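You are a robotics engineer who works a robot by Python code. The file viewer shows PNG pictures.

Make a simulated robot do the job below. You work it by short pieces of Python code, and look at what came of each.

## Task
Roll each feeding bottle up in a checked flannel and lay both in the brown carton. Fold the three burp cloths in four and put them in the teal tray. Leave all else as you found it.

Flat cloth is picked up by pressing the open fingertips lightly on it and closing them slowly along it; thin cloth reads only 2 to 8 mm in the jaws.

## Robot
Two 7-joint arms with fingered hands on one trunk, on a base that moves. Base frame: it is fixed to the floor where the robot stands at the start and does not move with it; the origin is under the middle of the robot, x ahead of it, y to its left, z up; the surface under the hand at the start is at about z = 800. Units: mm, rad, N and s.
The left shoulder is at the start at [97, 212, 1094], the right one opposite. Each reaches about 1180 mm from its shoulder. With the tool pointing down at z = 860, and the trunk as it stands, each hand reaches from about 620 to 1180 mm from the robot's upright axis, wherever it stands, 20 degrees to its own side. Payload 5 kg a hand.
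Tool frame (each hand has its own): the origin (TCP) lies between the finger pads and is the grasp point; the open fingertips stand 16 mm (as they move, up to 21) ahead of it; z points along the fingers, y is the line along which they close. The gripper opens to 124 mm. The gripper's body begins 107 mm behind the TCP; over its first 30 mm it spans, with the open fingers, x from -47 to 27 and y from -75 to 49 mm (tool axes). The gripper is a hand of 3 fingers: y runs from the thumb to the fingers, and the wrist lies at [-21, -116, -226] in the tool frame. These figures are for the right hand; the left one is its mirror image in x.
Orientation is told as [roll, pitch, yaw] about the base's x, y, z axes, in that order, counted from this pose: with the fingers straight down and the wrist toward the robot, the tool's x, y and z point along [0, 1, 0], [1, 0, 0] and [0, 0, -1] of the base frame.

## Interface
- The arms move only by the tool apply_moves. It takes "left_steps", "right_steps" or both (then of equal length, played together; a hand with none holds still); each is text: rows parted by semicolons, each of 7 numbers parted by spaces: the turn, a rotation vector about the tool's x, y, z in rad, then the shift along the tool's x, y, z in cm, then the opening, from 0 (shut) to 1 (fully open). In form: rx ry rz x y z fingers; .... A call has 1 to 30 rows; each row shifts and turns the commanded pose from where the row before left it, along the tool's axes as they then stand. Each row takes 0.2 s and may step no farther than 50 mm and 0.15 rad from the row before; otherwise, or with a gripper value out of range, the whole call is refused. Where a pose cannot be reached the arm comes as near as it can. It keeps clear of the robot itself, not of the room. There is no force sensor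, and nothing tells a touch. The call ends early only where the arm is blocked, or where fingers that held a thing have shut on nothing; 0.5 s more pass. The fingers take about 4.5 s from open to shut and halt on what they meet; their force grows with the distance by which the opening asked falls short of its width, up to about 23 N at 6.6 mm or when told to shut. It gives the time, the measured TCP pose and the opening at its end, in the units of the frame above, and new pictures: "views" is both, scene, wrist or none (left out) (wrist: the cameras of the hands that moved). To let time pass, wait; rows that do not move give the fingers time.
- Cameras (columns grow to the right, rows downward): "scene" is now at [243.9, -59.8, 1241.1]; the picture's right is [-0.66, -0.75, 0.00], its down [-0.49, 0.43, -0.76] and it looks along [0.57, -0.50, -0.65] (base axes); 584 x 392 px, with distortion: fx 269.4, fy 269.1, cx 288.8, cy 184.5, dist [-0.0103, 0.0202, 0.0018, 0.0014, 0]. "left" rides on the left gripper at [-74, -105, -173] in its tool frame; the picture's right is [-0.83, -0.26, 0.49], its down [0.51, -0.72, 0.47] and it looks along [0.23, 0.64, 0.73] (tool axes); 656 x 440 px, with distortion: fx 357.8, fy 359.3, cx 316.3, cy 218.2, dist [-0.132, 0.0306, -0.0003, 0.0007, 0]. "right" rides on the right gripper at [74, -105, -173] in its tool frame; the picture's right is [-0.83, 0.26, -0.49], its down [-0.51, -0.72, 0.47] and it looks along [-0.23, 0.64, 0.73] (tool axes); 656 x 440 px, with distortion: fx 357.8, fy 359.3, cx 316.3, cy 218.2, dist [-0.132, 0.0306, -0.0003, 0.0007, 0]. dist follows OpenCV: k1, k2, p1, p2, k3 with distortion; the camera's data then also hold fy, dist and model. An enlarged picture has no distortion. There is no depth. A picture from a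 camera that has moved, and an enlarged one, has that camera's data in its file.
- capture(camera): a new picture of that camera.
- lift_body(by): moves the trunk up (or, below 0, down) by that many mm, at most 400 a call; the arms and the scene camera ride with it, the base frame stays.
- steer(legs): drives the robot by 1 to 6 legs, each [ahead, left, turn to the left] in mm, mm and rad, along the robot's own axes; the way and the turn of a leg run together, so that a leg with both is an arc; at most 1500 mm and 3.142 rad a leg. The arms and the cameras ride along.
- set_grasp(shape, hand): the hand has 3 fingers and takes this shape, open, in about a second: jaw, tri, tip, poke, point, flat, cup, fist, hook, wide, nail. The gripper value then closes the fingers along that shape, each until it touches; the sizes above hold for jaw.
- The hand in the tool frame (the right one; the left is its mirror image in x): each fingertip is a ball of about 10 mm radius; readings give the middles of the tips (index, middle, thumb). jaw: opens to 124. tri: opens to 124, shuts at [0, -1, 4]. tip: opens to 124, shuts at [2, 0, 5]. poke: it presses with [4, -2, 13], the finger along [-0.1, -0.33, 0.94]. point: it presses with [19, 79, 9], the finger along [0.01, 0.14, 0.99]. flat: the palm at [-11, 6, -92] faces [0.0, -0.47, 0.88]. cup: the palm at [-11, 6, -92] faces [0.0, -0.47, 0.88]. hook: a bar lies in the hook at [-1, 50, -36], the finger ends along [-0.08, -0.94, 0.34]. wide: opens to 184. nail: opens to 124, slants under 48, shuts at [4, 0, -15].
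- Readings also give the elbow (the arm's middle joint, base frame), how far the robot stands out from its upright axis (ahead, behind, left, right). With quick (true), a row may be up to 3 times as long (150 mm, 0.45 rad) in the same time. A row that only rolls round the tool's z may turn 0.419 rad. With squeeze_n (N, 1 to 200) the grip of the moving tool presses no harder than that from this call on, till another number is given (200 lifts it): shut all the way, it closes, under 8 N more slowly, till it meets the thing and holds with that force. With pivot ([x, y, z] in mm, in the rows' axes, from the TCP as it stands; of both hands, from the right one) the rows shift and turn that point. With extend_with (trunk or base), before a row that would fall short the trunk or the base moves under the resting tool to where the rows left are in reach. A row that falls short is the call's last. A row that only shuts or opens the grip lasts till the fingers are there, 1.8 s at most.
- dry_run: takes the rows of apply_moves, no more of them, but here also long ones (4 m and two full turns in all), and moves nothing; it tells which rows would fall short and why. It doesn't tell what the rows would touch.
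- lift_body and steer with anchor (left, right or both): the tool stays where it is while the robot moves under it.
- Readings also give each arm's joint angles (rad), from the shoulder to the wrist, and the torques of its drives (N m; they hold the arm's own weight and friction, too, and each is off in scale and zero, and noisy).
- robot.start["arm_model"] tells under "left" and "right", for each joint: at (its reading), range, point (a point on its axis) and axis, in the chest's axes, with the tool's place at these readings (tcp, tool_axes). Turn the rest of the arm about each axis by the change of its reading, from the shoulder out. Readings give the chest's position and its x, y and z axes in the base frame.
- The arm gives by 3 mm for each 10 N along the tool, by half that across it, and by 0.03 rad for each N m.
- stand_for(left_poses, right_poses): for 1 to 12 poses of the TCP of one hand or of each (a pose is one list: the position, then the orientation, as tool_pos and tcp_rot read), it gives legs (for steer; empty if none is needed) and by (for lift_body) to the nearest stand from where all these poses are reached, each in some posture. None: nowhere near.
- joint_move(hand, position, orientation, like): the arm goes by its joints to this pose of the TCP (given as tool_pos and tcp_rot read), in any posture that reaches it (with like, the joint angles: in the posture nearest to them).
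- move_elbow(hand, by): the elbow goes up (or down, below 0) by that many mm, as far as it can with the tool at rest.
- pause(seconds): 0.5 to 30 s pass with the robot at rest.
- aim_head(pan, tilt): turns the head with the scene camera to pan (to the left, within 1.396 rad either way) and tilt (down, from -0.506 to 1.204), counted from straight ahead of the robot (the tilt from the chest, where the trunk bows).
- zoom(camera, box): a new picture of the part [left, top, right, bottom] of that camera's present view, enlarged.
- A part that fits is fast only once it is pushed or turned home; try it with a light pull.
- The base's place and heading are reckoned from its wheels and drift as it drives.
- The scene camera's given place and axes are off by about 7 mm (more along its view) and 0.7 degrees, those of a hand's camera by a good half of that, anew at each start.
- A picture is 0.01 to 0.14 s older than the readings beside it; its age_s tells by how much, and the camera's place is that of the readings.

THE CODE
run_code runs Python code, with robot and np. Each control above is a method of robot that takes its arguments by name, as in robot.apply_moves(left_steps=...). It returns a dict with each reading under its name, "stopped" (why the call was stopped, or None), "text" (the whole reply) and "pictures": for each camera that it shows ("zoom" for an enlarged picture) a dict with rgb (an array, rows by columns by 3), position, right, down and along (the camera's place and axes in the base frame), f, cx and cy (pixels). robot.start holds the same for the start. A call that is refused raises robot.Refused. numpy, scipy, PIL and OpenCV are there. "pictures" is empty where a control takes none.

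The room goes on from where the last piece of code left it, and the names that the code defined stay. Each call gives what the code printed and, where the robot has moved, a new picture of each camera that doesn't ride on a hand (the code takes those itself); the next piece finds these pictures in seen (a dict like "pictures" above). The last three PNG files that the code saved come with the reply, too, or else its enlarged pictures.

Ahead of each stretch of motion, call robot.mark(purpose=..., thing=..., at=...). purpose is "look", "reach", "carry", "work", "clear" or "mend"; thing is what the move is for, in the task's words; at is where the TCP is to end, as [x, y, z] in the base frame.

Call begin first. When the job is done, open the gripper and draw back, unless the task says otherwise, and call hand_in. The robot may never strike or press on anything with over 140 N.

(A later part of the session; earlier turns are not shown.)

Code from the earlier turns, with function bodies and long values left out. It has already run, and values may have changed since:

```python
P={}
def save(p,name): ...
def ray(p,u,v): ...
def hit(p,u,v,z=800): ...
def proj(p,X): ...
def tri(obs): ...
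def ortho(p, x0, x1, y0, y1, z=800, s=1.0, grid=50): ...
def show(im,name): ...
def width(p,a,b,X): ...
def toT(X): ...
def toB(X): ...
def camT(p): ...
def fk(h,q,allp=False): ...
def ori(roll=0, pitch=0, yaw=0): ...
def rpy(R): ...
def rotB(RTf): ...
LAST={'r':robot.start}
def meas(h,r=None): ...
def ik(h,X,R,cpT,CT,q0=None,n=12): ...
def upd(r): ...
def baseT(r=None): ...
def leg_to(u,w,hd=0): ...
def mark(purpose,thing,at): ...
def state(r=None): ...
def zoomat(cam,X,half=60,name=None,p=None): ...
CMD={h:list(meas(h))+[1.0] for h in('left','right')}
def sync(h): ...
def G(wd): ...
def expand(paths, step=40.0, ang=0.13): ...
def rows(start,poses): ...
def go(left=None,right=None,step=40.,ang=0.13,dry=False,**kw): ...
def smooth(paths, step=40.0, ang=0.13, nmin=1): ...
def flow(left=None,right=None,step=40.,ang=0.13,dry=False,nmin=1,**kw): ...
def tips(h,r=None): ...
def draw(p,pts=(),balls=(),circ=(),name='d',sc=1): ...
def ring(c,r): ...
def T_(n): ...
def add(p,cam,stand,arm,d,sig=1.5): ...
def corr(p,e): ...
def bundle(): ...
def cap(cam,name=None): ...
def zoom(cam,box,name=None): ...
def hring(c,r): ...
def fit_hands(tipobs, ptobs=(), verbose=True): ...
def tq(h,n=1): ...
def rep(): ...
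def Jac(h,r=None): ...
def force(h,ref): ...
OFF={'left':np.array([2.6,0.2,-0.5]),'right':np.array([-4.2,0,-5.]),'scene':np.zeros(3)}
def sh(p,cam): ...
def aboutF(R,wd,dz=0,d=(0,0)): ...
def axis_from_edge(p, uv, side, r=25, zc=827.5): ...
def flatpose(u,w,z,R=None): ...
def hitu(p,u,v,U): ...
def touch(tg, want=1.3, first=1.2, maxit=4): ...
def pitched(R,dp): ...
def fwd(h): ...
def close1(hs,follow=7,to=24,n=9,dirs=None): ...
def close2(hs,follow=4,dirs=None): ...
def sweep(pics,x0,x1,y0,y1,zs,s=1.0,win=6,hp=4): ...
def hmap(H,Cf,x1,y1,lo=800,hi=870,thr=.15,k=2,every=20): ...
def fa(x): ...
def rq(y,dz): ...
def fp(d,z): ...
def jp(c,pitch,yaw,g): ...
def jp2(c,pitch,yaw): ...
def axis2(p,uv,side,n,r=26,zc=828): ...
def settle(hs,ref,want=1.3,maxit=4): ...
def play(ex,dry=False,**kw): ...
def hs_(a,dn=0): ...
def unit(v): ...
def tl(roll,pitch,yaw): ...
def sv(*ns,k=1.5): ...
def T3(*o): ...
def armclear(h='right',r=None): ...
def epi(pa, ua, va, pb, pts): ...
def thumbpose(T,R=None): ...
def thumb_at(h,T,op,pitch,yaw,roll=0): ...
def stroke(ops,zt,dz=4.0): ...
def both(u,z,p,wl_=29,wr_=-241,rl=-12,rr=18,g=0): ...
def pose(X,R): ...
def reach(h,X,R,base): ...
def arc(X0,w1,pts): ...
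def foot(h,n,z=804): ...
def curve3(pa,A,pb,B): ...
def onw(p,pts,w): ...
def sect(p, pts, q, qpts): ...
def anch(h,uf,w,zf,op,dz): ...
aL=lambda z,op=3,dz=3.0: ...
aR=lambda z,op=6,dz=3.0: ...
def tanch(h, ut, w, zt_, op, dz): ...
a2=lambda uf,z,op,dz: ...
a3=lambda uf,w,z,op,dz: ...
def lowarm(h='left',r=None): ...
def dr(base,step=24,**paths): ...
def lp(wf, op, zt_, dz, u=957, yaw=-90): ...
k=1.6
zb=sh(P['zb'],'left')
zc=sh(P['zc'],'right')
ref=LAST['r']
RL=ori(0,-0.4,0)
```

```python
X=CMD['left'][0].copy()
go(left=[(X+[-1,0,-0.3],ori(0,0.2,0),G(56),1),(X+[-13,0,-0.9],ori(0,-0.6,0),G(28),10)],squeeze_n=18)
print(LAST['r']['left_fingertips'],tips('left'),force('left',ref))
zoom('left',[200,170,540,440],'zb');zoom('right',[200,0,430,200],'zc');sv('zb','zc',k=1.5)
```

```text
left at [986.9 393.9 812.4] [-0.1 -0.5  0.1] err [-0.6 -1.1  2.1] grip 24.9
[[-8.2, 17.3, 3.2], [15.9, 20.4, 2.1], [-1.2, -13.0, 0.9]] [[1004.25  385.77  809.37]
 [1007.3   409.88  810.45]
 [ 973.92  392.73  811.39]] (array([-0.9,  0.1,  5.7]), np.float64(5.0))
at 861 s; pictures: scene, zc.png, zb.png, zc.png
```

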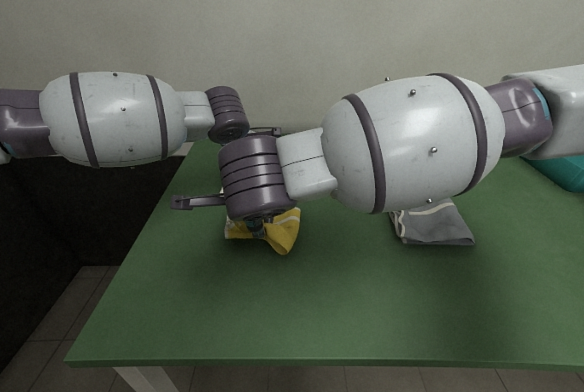

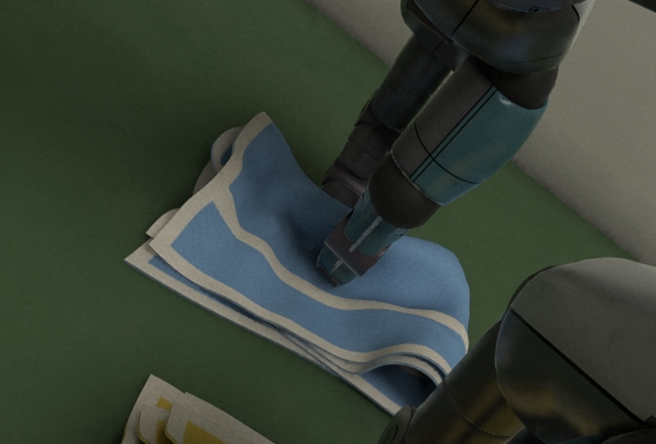

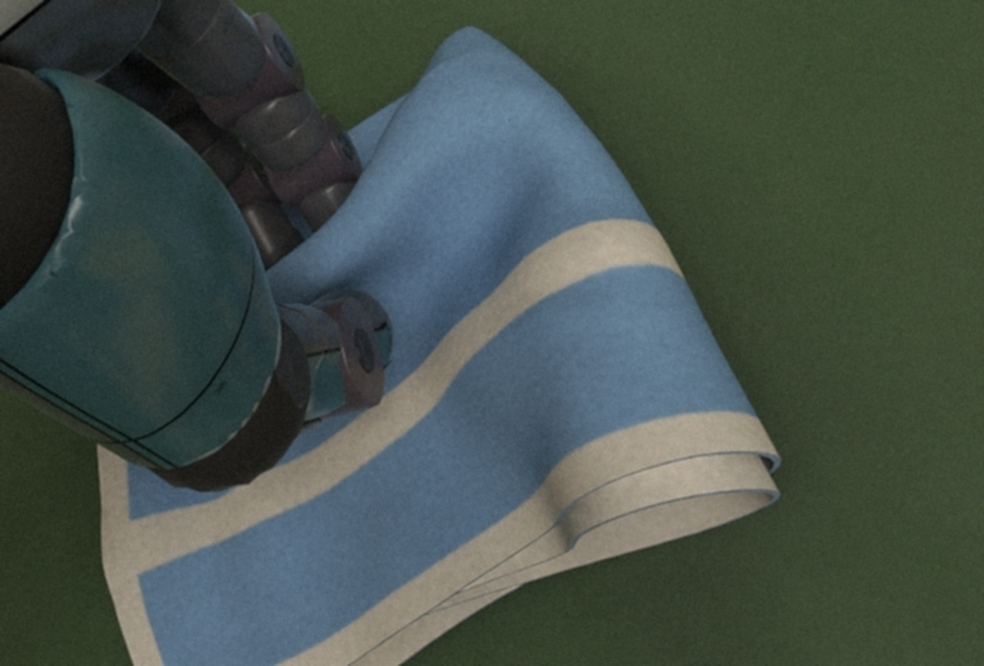

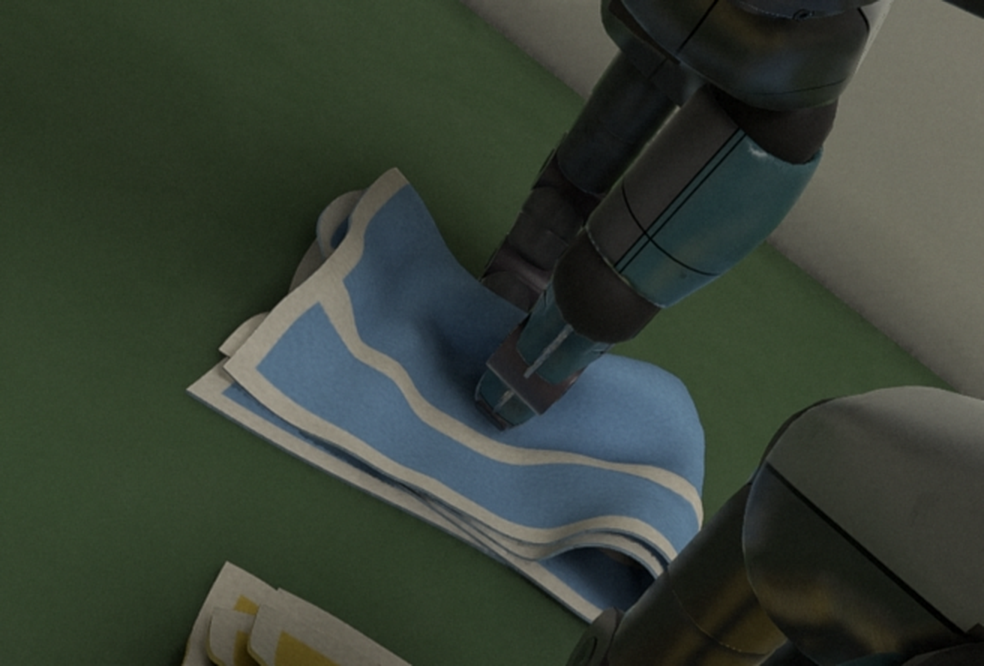

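```python
k=1.5;zb=sh(P['zb'],'left')
for z in (803,810,816): print(z,[hit(zb,u/k,v/k,z).round() for u,v in[(350,132),(400,98),(295,215)]])
zoom('left',[260,180,380,280],'zd');sv('zd',k=1.5)
```

```text
803 [array([1039.,  380.,  803.]), array([1040.,  361.,  803.]), array([1022.,  404.,  803.])]
810 [array([1033.,  377.,  810.]), array([1034.,  360.,  810.]), array([1016.,  401.,  810.])]
816 [array([1027.,  375.,  816.]), array([1029.,  358.,  816.]), array([1012.,  398.,  816.])]
at 861 s; pictures: zd.png, zd.png
```

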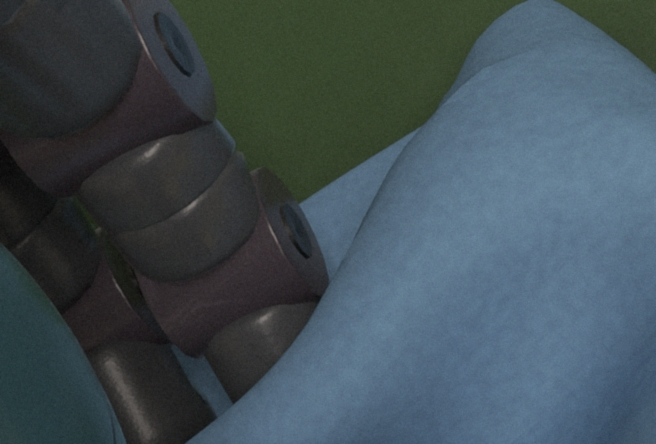

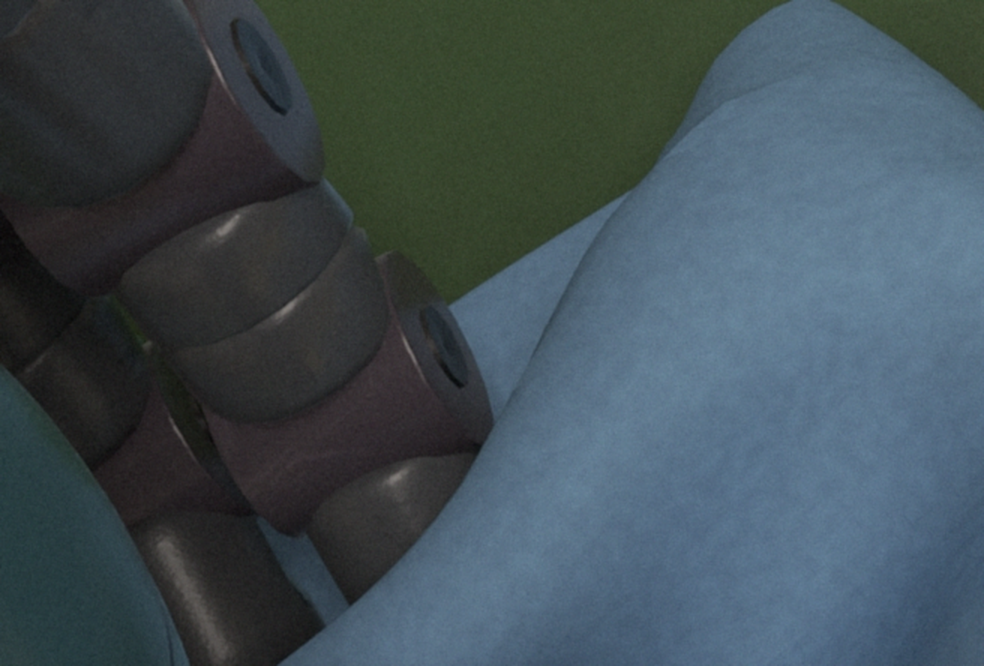

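```python
mark('mend','folded blue burp cloth, lower fold missed',[1012,395,813])
def lt(ut,op,z,p,w=395):
    s=10.8+0.495*op;return np.array([ut+s,w,z]),ori(0,p,0),G(op)
go(left=[(*lt(973,22,815.5,-8),2),(*lt(971,60,817.5,-5),7),(*lt(971,60,817.5,-5),1)],squeeze_n=18)
zoom('left',[200,150,540,420],'zd')
go(left=[(*lt(971,60,809.6,0.5),2)],squeeze_n=18)
print(LAST['r']['left_fingertips'],tips('left'),force('left',ref))
zoom('left',[200,150,540,420],'zb');zoom('right',[200,0,430,200],'zc');sv('zd','zb','zc',k=1.5)
```

```text
left at [1010.6  393.5  819. ] [-0.  -4.9  0.2] err [-0.9 -1.5  1.5] grip 64.4
left at [1009.8  393.4  813.6] [-0.2  0.9  0.2] err [-1.7 -1.6  4. ] grip 60.9
[[-9.5, 39.2, 5.0], [15.6, 40.0, 5.6], [0.6, -41.0, 3.0]] [[1048.98  384.04  808.01]
 [1049.68  409.14  807.3 ]
 [ 968.78  393.86  811.25]] (array([-4.1,  0.3,  8.5]), np.float64(5.6))
at 865 s; pictures: scene, zd.png, zb.png, zc.png
```

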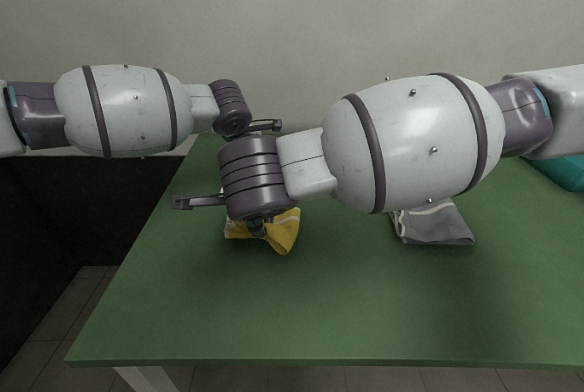

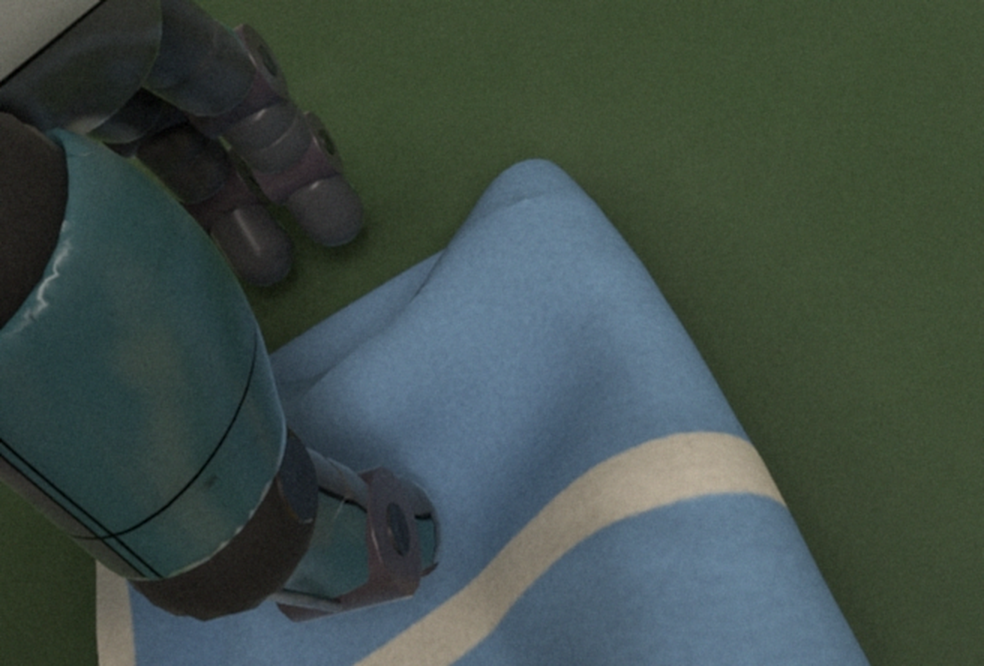

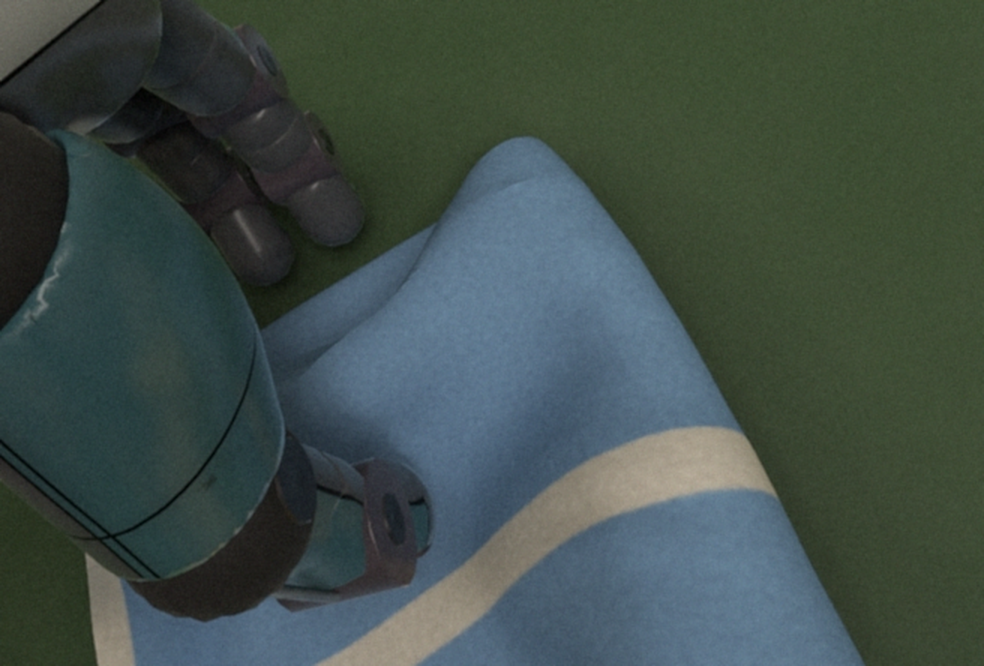

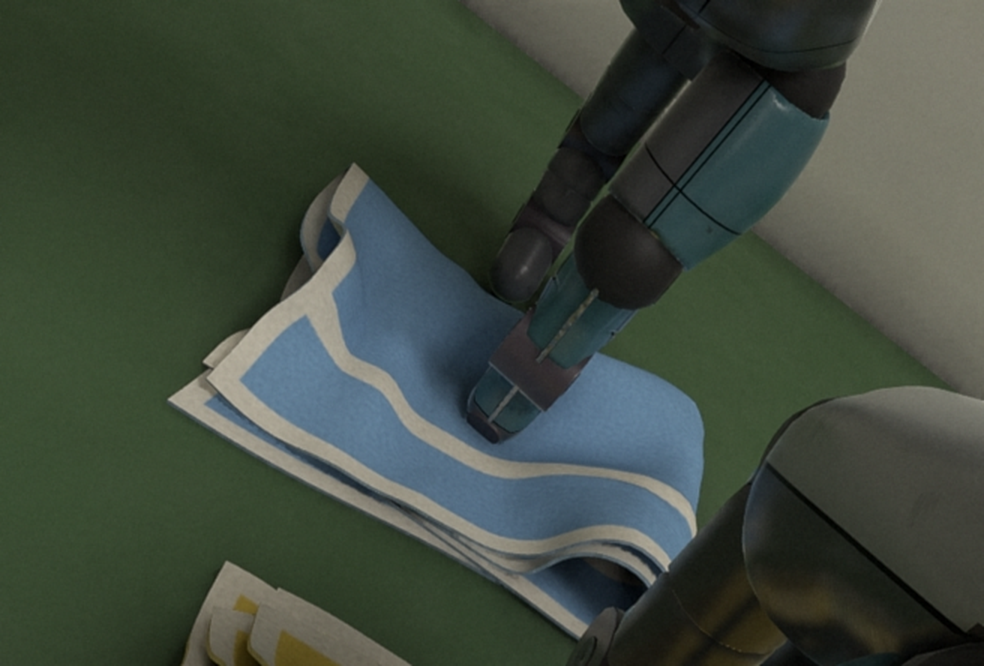

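```python
X=CMD['left'][0].copy()
go(left=[([988,395,807.4],ori(0,1.6,0),G(30),11)],squeeze_n=20)
print(LAST['r']['left_fingertips'],tips('left'),force('left',ref))
zoom('left',[200,150,540,420],'zb');zoom('right',[200,0,430,200],'zc');sv('zb','zc',k=1.5)
```

```text
left at [988.2 393.1 812.6] [-0.1  1.2  0.2] err [ 0.2 -1.9  5.2] grip 22.9
[[-8.8, 17.4, 3.8], [16.4, 22.6, 4.0], [-0.4, -13.7, 1.4]] [[1005.56  384.34  808.45]
 [1010.66  409.56  808.09]
 [ 974.49  392.63  811.49]] (array([ 2.2, -0.1,  9.3]), np.float64(10.8))
at 868 s; pictures: scene, zc.png, zb.png, zc.png
```

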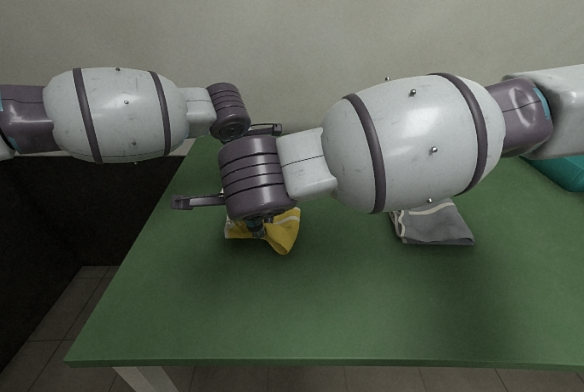

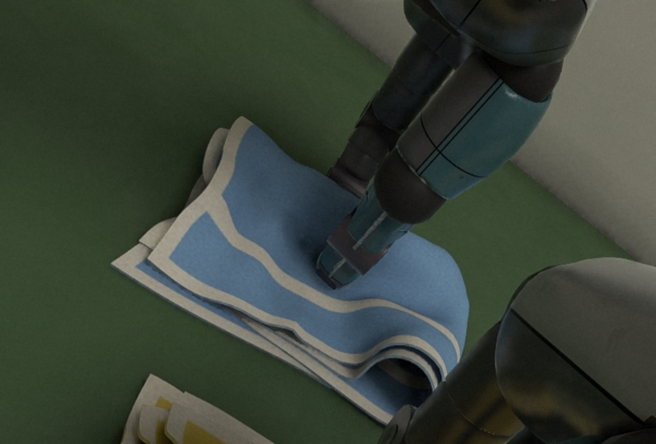

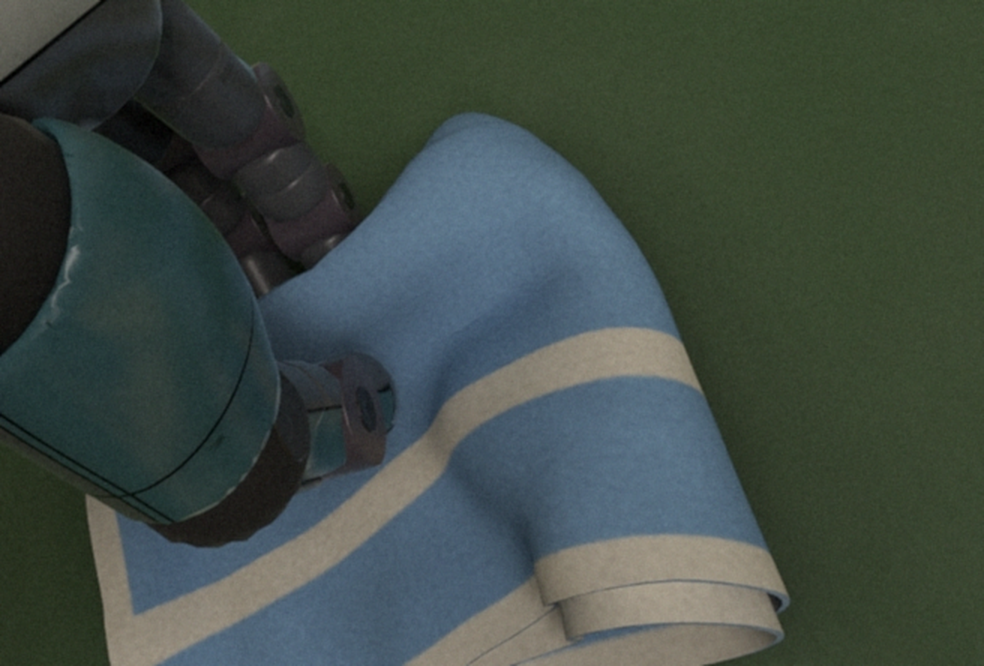

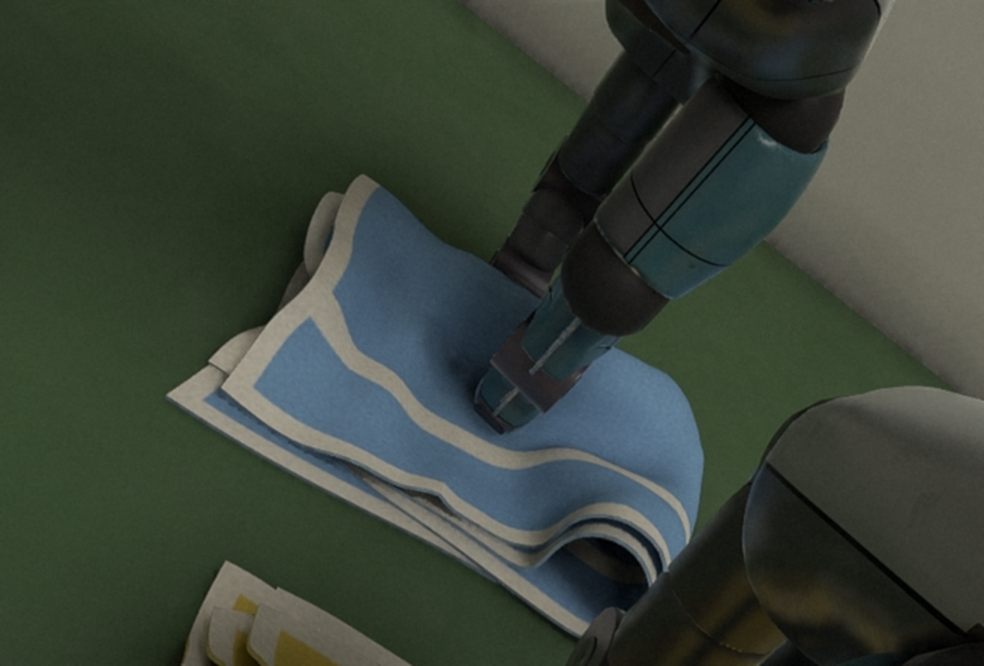

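```python
go(left=[([985,395,807.8],ori(0,1.0,0),0,8),([985,395,809],None,0,2)],squeeze_n=18)
print(LAST['r']['left_fingertips'],tips('left'),force('left',ref))
mark('carry','folded yellow and blue burp cloths',[985,395,845])
go(left=[([985,395,814],None,0,2),([985,395,840],None,0,4)],squeeze_n=16)
print(LAST['r']['left_fingertips'])
zoom('left',[200,150,580,440],'zb');zoom('right',[200,0,430,200],'zc');sv('zb','zc',k=1.5)
```

```text
left at [984.7 393.5 813.4] [-0.2  0.6  0.2] err [-0.3 -1.5  4.4] grip 13.6
[[-8.9, 12.8, 3.6], [14.5, 15.4, 3.1], [-0.5, -11.0, 0.9]] [[ 997.54  384.64  809.71]
 [1000.06  408.05  810.09]
 [ 973.74  392.96  812.61]] (array([ 0.3, -0.3,  7.6]), np.float64(7.9))
left at [984.8 394.1 839.8] [-0.1  0.8  0.2] err [-0.2 -0.9 -0.2] grip 7.5
[[-8.1, 10.2, 3.8], [16.0, 12.4, 3.9], [-0.5, -9.9, 2.1]]
at 872 s; pictures: scene, zc.png, zb.png, zc.png
```

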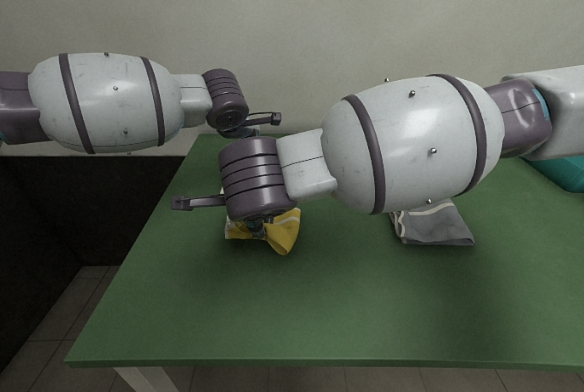

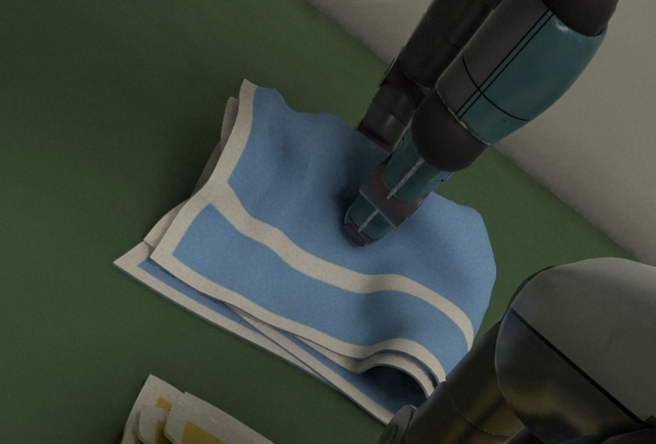

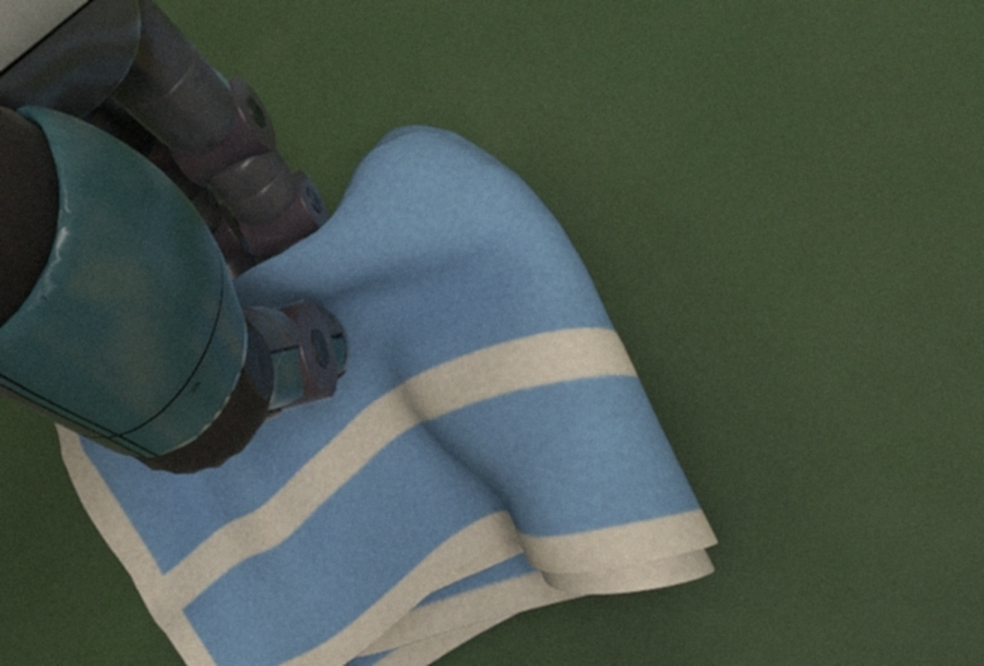

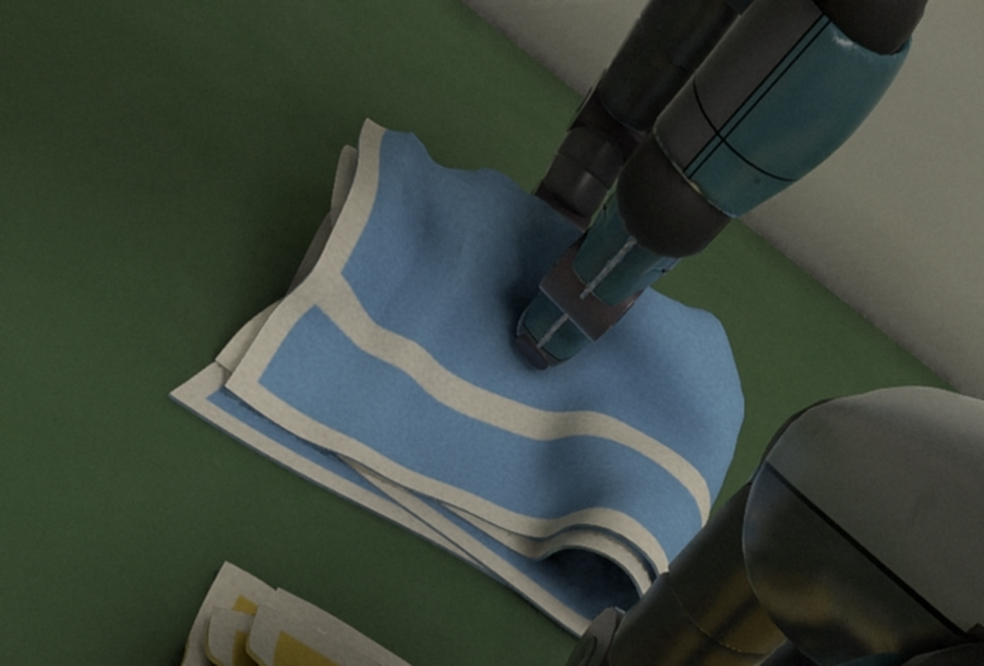

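```python
go(left=[([985,395,872],None,0,4)],squeeze_n=16)
print(LAST['r']['left_fingertips'])
zoom('left',[200,150,580,440],'zb');zoom('right',[200,0,430,200],'zc');sv('zb','zc',k=1.5)
```

```text
left at [984.7 393.6 872. ] [-0.1  0.7  0.2] err [-0.3 -1.4 -0. ] grip 7.5
[[-8.1, 10.2, 3.8], [16.0, 12.4, 3.9], [-0.9, -9.7, 1.8]]
at 873 s; pictures: scene, zc.png, zb.png, zc.png
```

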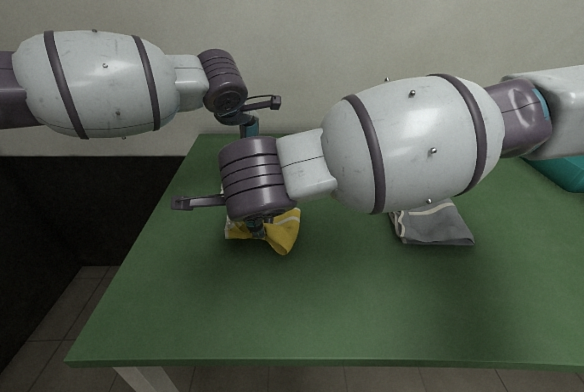

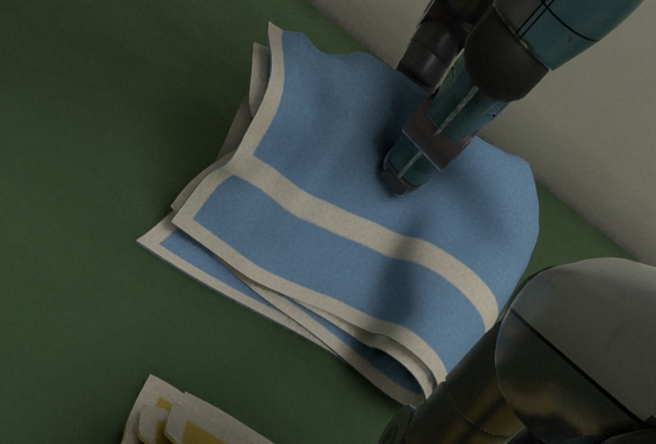

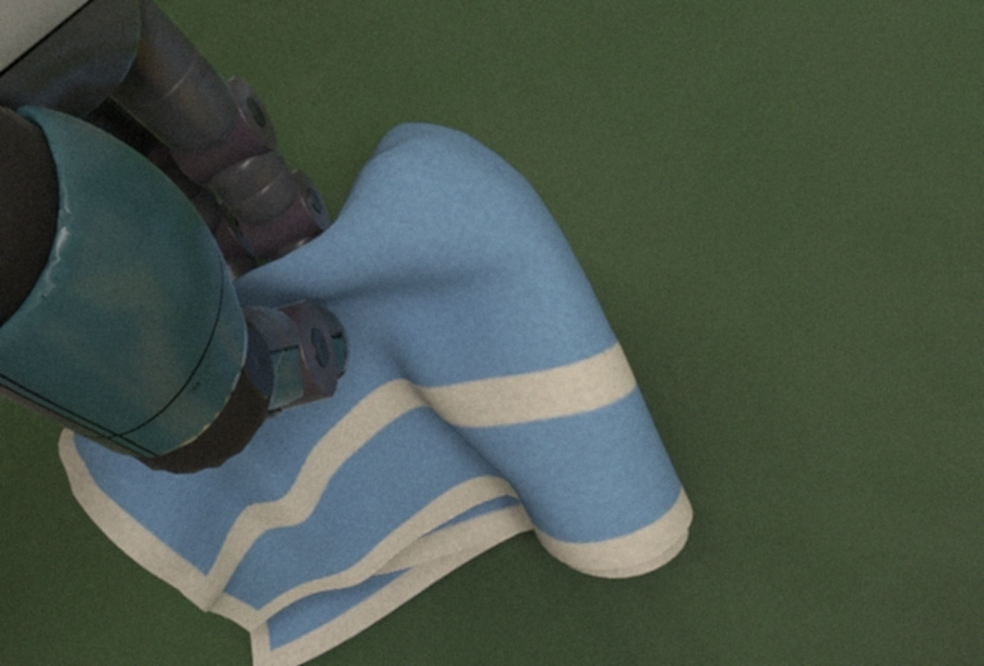

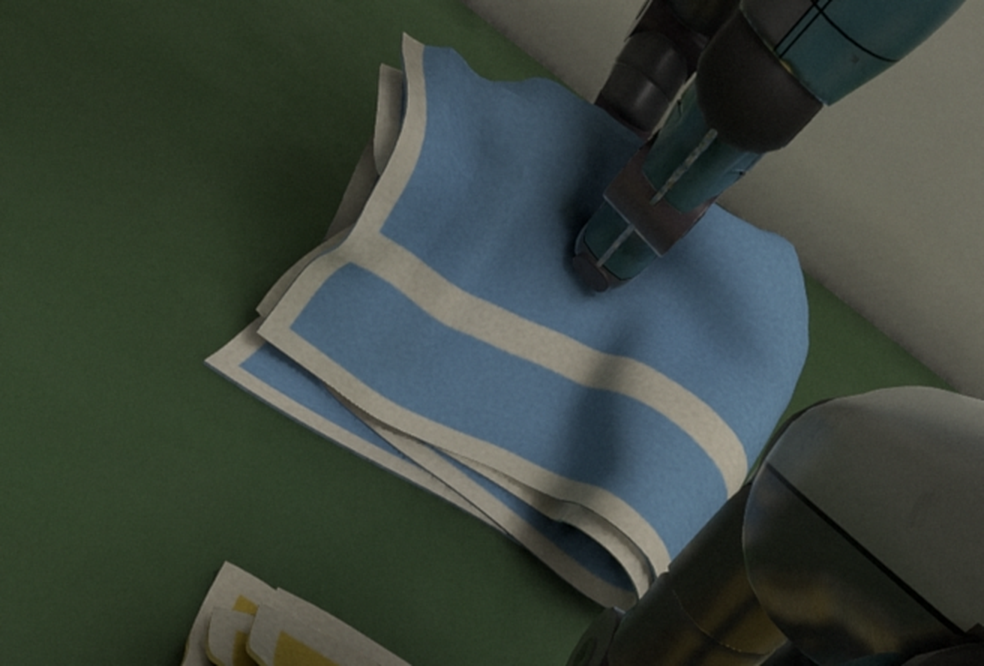

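```python
mark('carry','folded yellow and blue burp cloths',[1000,-500,1010])
wl=[([975,392,925],ori(0,0,0),0),([980,330,995],ori(0,0,0),0),([1000,215,1010],ori(0,0,0),0)]
wr=[([785,335,920],ori(0,-3,0),0),([830,150,1000],ori(0,-2,0),0),([880,-50,1010],ori(0,0,0),0)]
flow(left=wl,right=wr,step=32)
state();print(LAST['r']['left_fingertips'],LAST['r']['right_fingertips'])
p=cap('scene','s0');zoom('scene',[250,70,480,225],'za');cap('left','zb');cap('right','zc');sv('za','zb','zc',k=1.5)
```

```text
left at [ 999.5  212.4 1010.1] [-0.  -0.3  0.2] err [-0.5 -2.6  0.1] grip 7.5
right at [ 880.2  -52.  1010.1] [ 0.  -0.1 -0.2] err [ 0.2 -2.   0.1] grip 10.7
left [ 999.5  212.4 1010.1] [-0.  -0.3  0.2] grip 7.5 jaw q [ 2.45  0.32 -1.67  1.45  1.22 -1.32  1.2 ] elbow [ 659.  615. 1219.]
right [ 880.2  -52.  1010.1] [ 0.  -0.1 -0.2] grip 10.7 jaw q [ 2.51  1.16 -1.67  1.92  1.3  -1.25  0.81] elbow [ 424. -349. 1167.]
t 877.2 base (array([112.91, 283.01]), np.float64(-0.001402838989451649)) chest [ 193.  287. 1112.]
[[-8.1, 10.2, 3.8], [16.0, 12.4, 3.9], [-0.9, -9.7, 1.8]] [[8.3, 10.6, 2.8], [-15.7, 12.0, 3.0], [-0.5, -9.8, 1.4]]
at 878 s; pictures: scene, za.png, zb.png, zc.png
```

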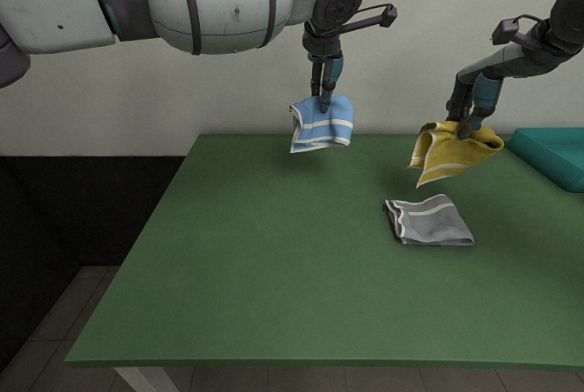

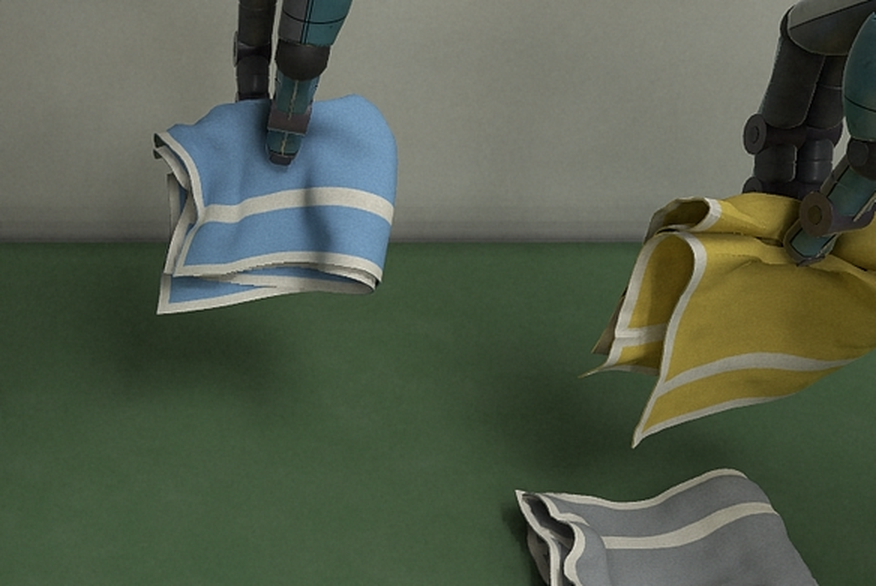

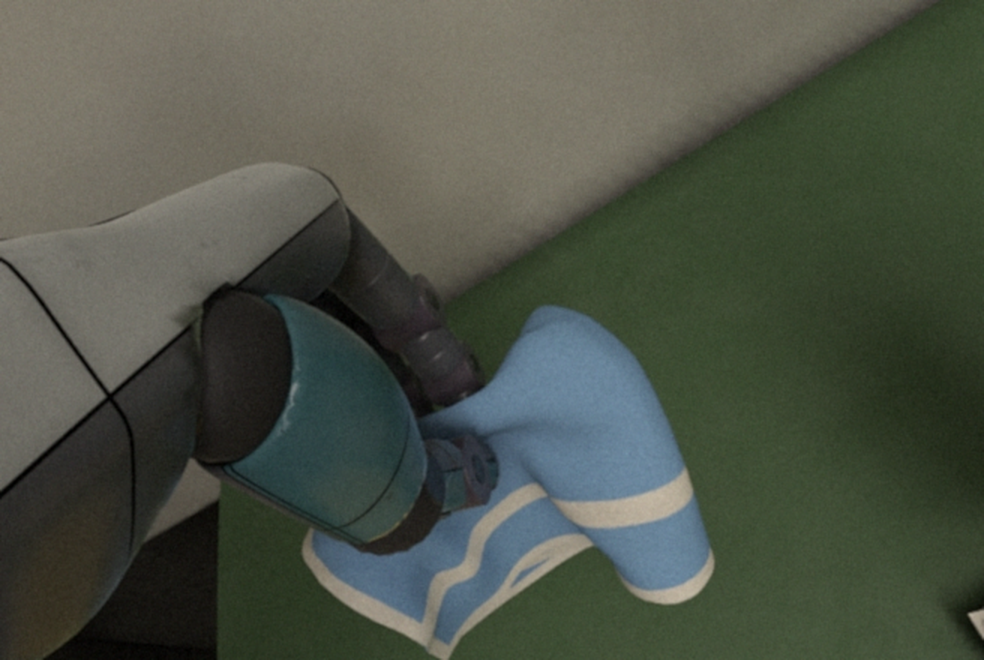

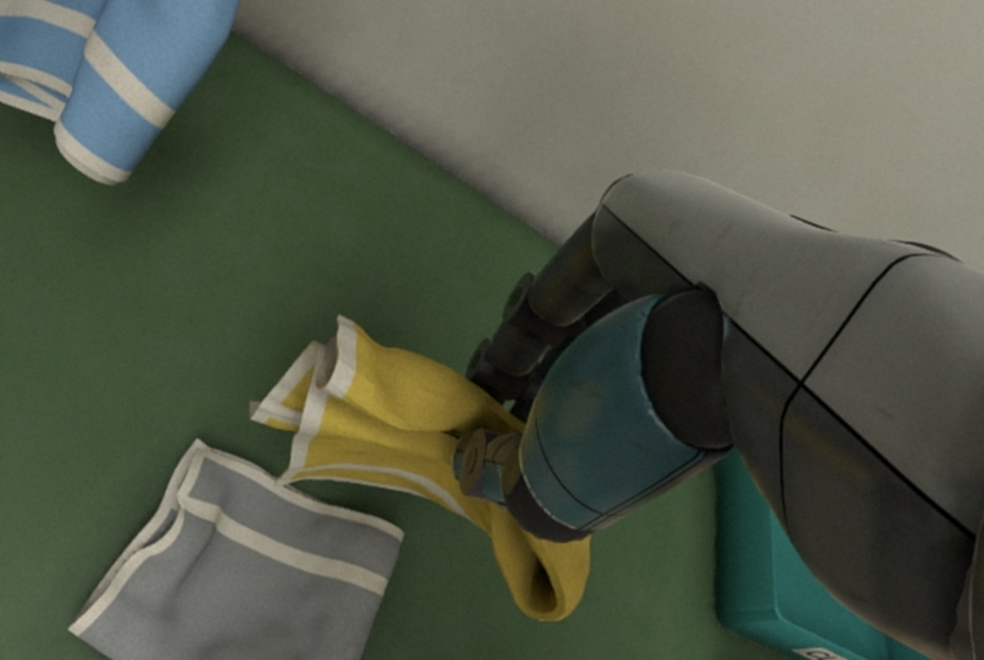

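```python
k=1.5;za=P['za'];zb=sh(P['zb'],'left');zc=sh(P['zc'],'right')
print('yellow L1 corner',T3((za,634,446),(zc,280,483)),'L2',T3((za,579,377),(zc,249,403)),'tube end',T3((za,722,202),(zc,339,317)))
print('blue L1',T3((za,158,314),(zb,445,658)),'spine bottom',T3((za,375,290),(zb,690,595)),'stripe L',T3((za,200,215),(zb,428,645)))
print(tips('left')+OFF['left'],tips('right')+OFF['right'])
```

```text
yellow L1 corner (array([863.58,   2.27, 873.32]), [1.2, 1.2]) L2 (array([881.76,  37.87, 910.12]), [2.0, 2.0]) tube end (array([ 858.94,   14.97, 1037.5 ]), [7.9, 7.9])
blue L1 (array([946.85, 291.08, 918.67]), [3.6, 3.6]) spine bottom (array([927.91, 161.7 , 945.65]), [4.9, 4.9]) stripe L (array([942.92, 262.61, 985.18]), [1.3, 1.3])
[[1012.38  204.55 1005.85]
 [1014.49  228.66 1005.76]
 [ 992.44  211.68 1007.75]] [[ 886.63  -43.69 1002.32]
 [ 887.94  -67.69 1002.12]
 [ 866.19  -52.42 1003.68]]
at 878 s; pictures: none, as the robot has not moved
```

```python
go(right=[([880,-50,1055],None,0)],squeeze_n=16)
r=upd(robot.steer(legs=[leg_to(100,-420)]))
sync('left');sync('right');state();print(LAST['r']['left_fingertips'],LAST['r']['right_fingertips'],armclear('right'),armclear('left'))
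p=cap('scene','s0');zoom('scene',[260,60,520,300],'za');cap('left','zb');cap('right','zc');sv('za','zb','zc',k=1.5)
```

```text
right at [ 880.2  -51.7 1055.4] [ 0.  -0.1 -0.2] err [ 0.2 -1.7  0.4] grip 10.7
left [ 983.8 -522.8 1009.9] [ 0.  -0.3 -0.5] grip 7.5 jaw q [ 2.45  0.32 -1.67  1.45  1.22 -1.32  1.2 ] elbow [ 649. -115. 1218.]
right [ 860.6 -785.6 1055.3] [-0.1 -0.1 -1. ] grip 10.7 jaw q [ 2.54  1.14 -1.62  1.88  1.35 -1.31  0.78] elbow [  406. -1073.  1179.]
t 885.8 base (array([  95.3 , -439.25]), np.float64(-0.01440283898945166)) chest [ 178. -438. 1112.]
[[-8.1, 10.2, 3.8], [16.0, 12.4, 3.9], [-0.9, -9.7, 1.8]] [[8.3, 10.6, 2.8], [-15.7, 12.0, 3.0], [-0.5, -9.8, 1.4]] ([315, 384], array([  406., -1073.,  1179.]), array([ 744., -804., 1281.])) ([266, 286], array([ 649., -115., 1218.]), array([ 867., -501., 1235.]))
at 886 s; pictures: scene, za.png, zb.png, zc.png
```

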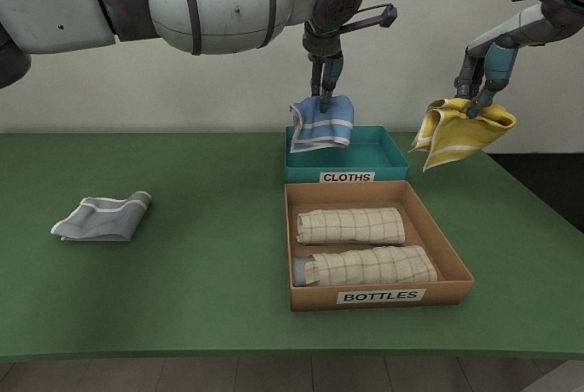

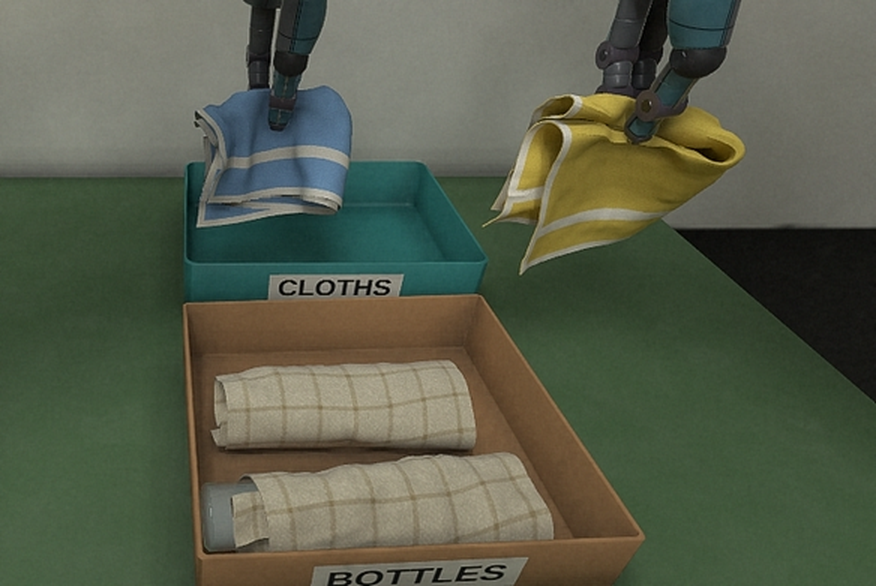

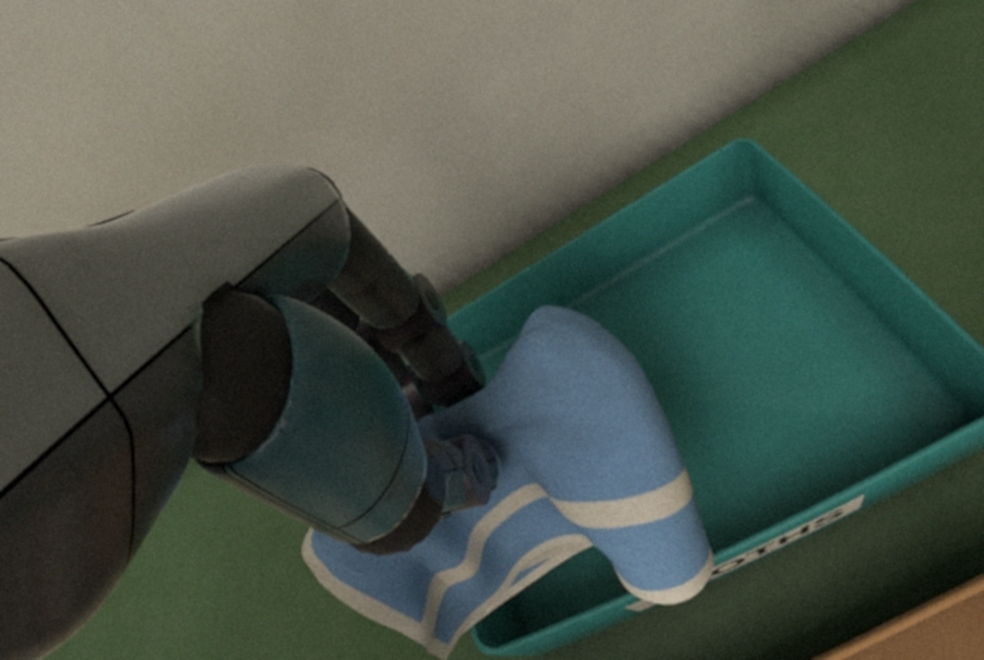

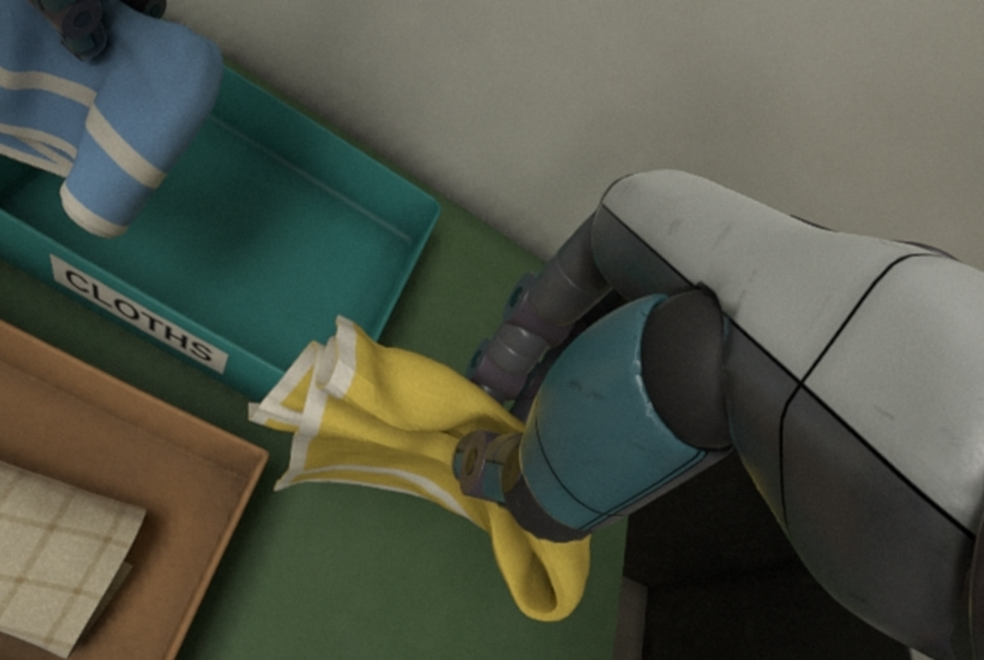

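```python
k=1.5;za=P['za'];zb=sh(P['zb'],'left');zc=sh(P['zc'],'right')
print('rim FR',T3((za,423,163),(zb,745,141),(zc,438,207)),'floor FR',T3((za,413,204),(zb,754,198),(zc,413,243)))
print('rim NL',T3((za,186,262),(zb,477,648)))
print('rim by plane',[hit(za,u/k,v/k,869).round() for u,v in[(186,262),(486,260),(423,163),(186,164)]])
print('floor',[hit(zb,u/k,v/k,806).round() for u,v in[(754,198),(850,300),(965,410),(580,300)]],hit(za,413/k,204/k,806).round(),hit(za,440/k,255/k,806).round())
print('near rim (left cam)',[hit(zb,u/k,v/k,869).round() for u,v in[(495,650),(720,555),(980,425)]])
print('carton rim',[hit(za,u/k,v/k,871).round() for u,v in[(196,555),(644,537),(479,295),(183,303)]])
print('blue L1',T3((za,197,227),(zb,445,658)),'spine bottom',T3((za,335,212),(zb,680,600),(zc,108,236)))
print(tips('left')+OFF['left'])
```

```text
rim FR (array([1169.99, -749.46,  870.98]), [1.7, 2.2, 2.1]) floor FR (array([1168.34, -748.34,  810.52]), [1.9, 2.9, 2.6])
rim NL (array([ 941.19, -435.03,  870.04]), [0.9, 0.9])
rim by plane [array([ 942., -436.,  869.]), array([ 941., -750.,  869.]), array([1178., -753.,  869.]), array([1179., -437.,  869.])]
floor [array([1172., -747.,  806.]), array([1052., -743.,  806.]), array([ 954., -748.,  806.]), array([1175., -580.,  806.])] [1180. -754.  806.] [1049. -750.  806.]
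near rim (left cam) [array([ 937., -445.,  869.]), array([ 935., -583.,  869.]), array([ 932., -723.,  869.])]
carton rim [array([ 603., -440.,  871.]), array([ 612., -730.,  871.]), array([ 877., -719.,  871.]), array([ 868., -433.,  871.])]
blue L1 (array([ 931.96, -444.32,  919.01]), [3.2, 3.2]) spine bottom (array([ 914.68, -574.11,  940.81]), [3.1, 10.3, 7.9])
[[ 996.59 -530.82 1005.65]
 [ 998.99 -506.74 1005.56]
 [ 976.74 -523.45 1007.55]]
at 886 s; pictures: none, as the robot has not moved
```

```python
mark('carry','folded blue burp cloth into the teal tray',[1043,-529,828])
flow(left=[([1045,-528,985],ori(0,12,0),0),([1062,-529,925],ori(0,22,0),0),([1056,-529,880],ori(0,22,0),0)],step=25)
state();print(armclear('left'))
zoom('scene',[265,100,425,207],'za');cap('left','zb');zoom('right',[0,0,320,280],'zc');sv('za','zb','zc',k=1.5)
```

```text
left at [1056.3 -527.8  879.8] [-0.1 22.2 -0.3] err [ 0.3  1.2 -0.2] grip 7.5
left [1056.3 -527.8  879.8] [-0.1 22.2 -0.3] grip 7.5 jaw q [ 2.26  0.05 -1.62  0.75  1.48 -1.39  0.72] elbow [ 677. -244. 1123.]
right [ 860.8 -786.3 1055. ] [ 0.  -0.1 -1. ] grip 10.7 jaw q [ 2.55  1.14 -1.61  1.88  1.35 -1.32  0.77] elbow [  406. -1073.  1174.]
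t 888.6 base (array([  95.36, -439.44]), np.float64(-0.01440283898945166)) chest [ 180. -438. 1106.]
([165, 168], array([ 677., -244., 1123.]), array([1035., -506., 1133.]))
at 889 s; pictures: scene, za.png, zb.png, zc.png
```

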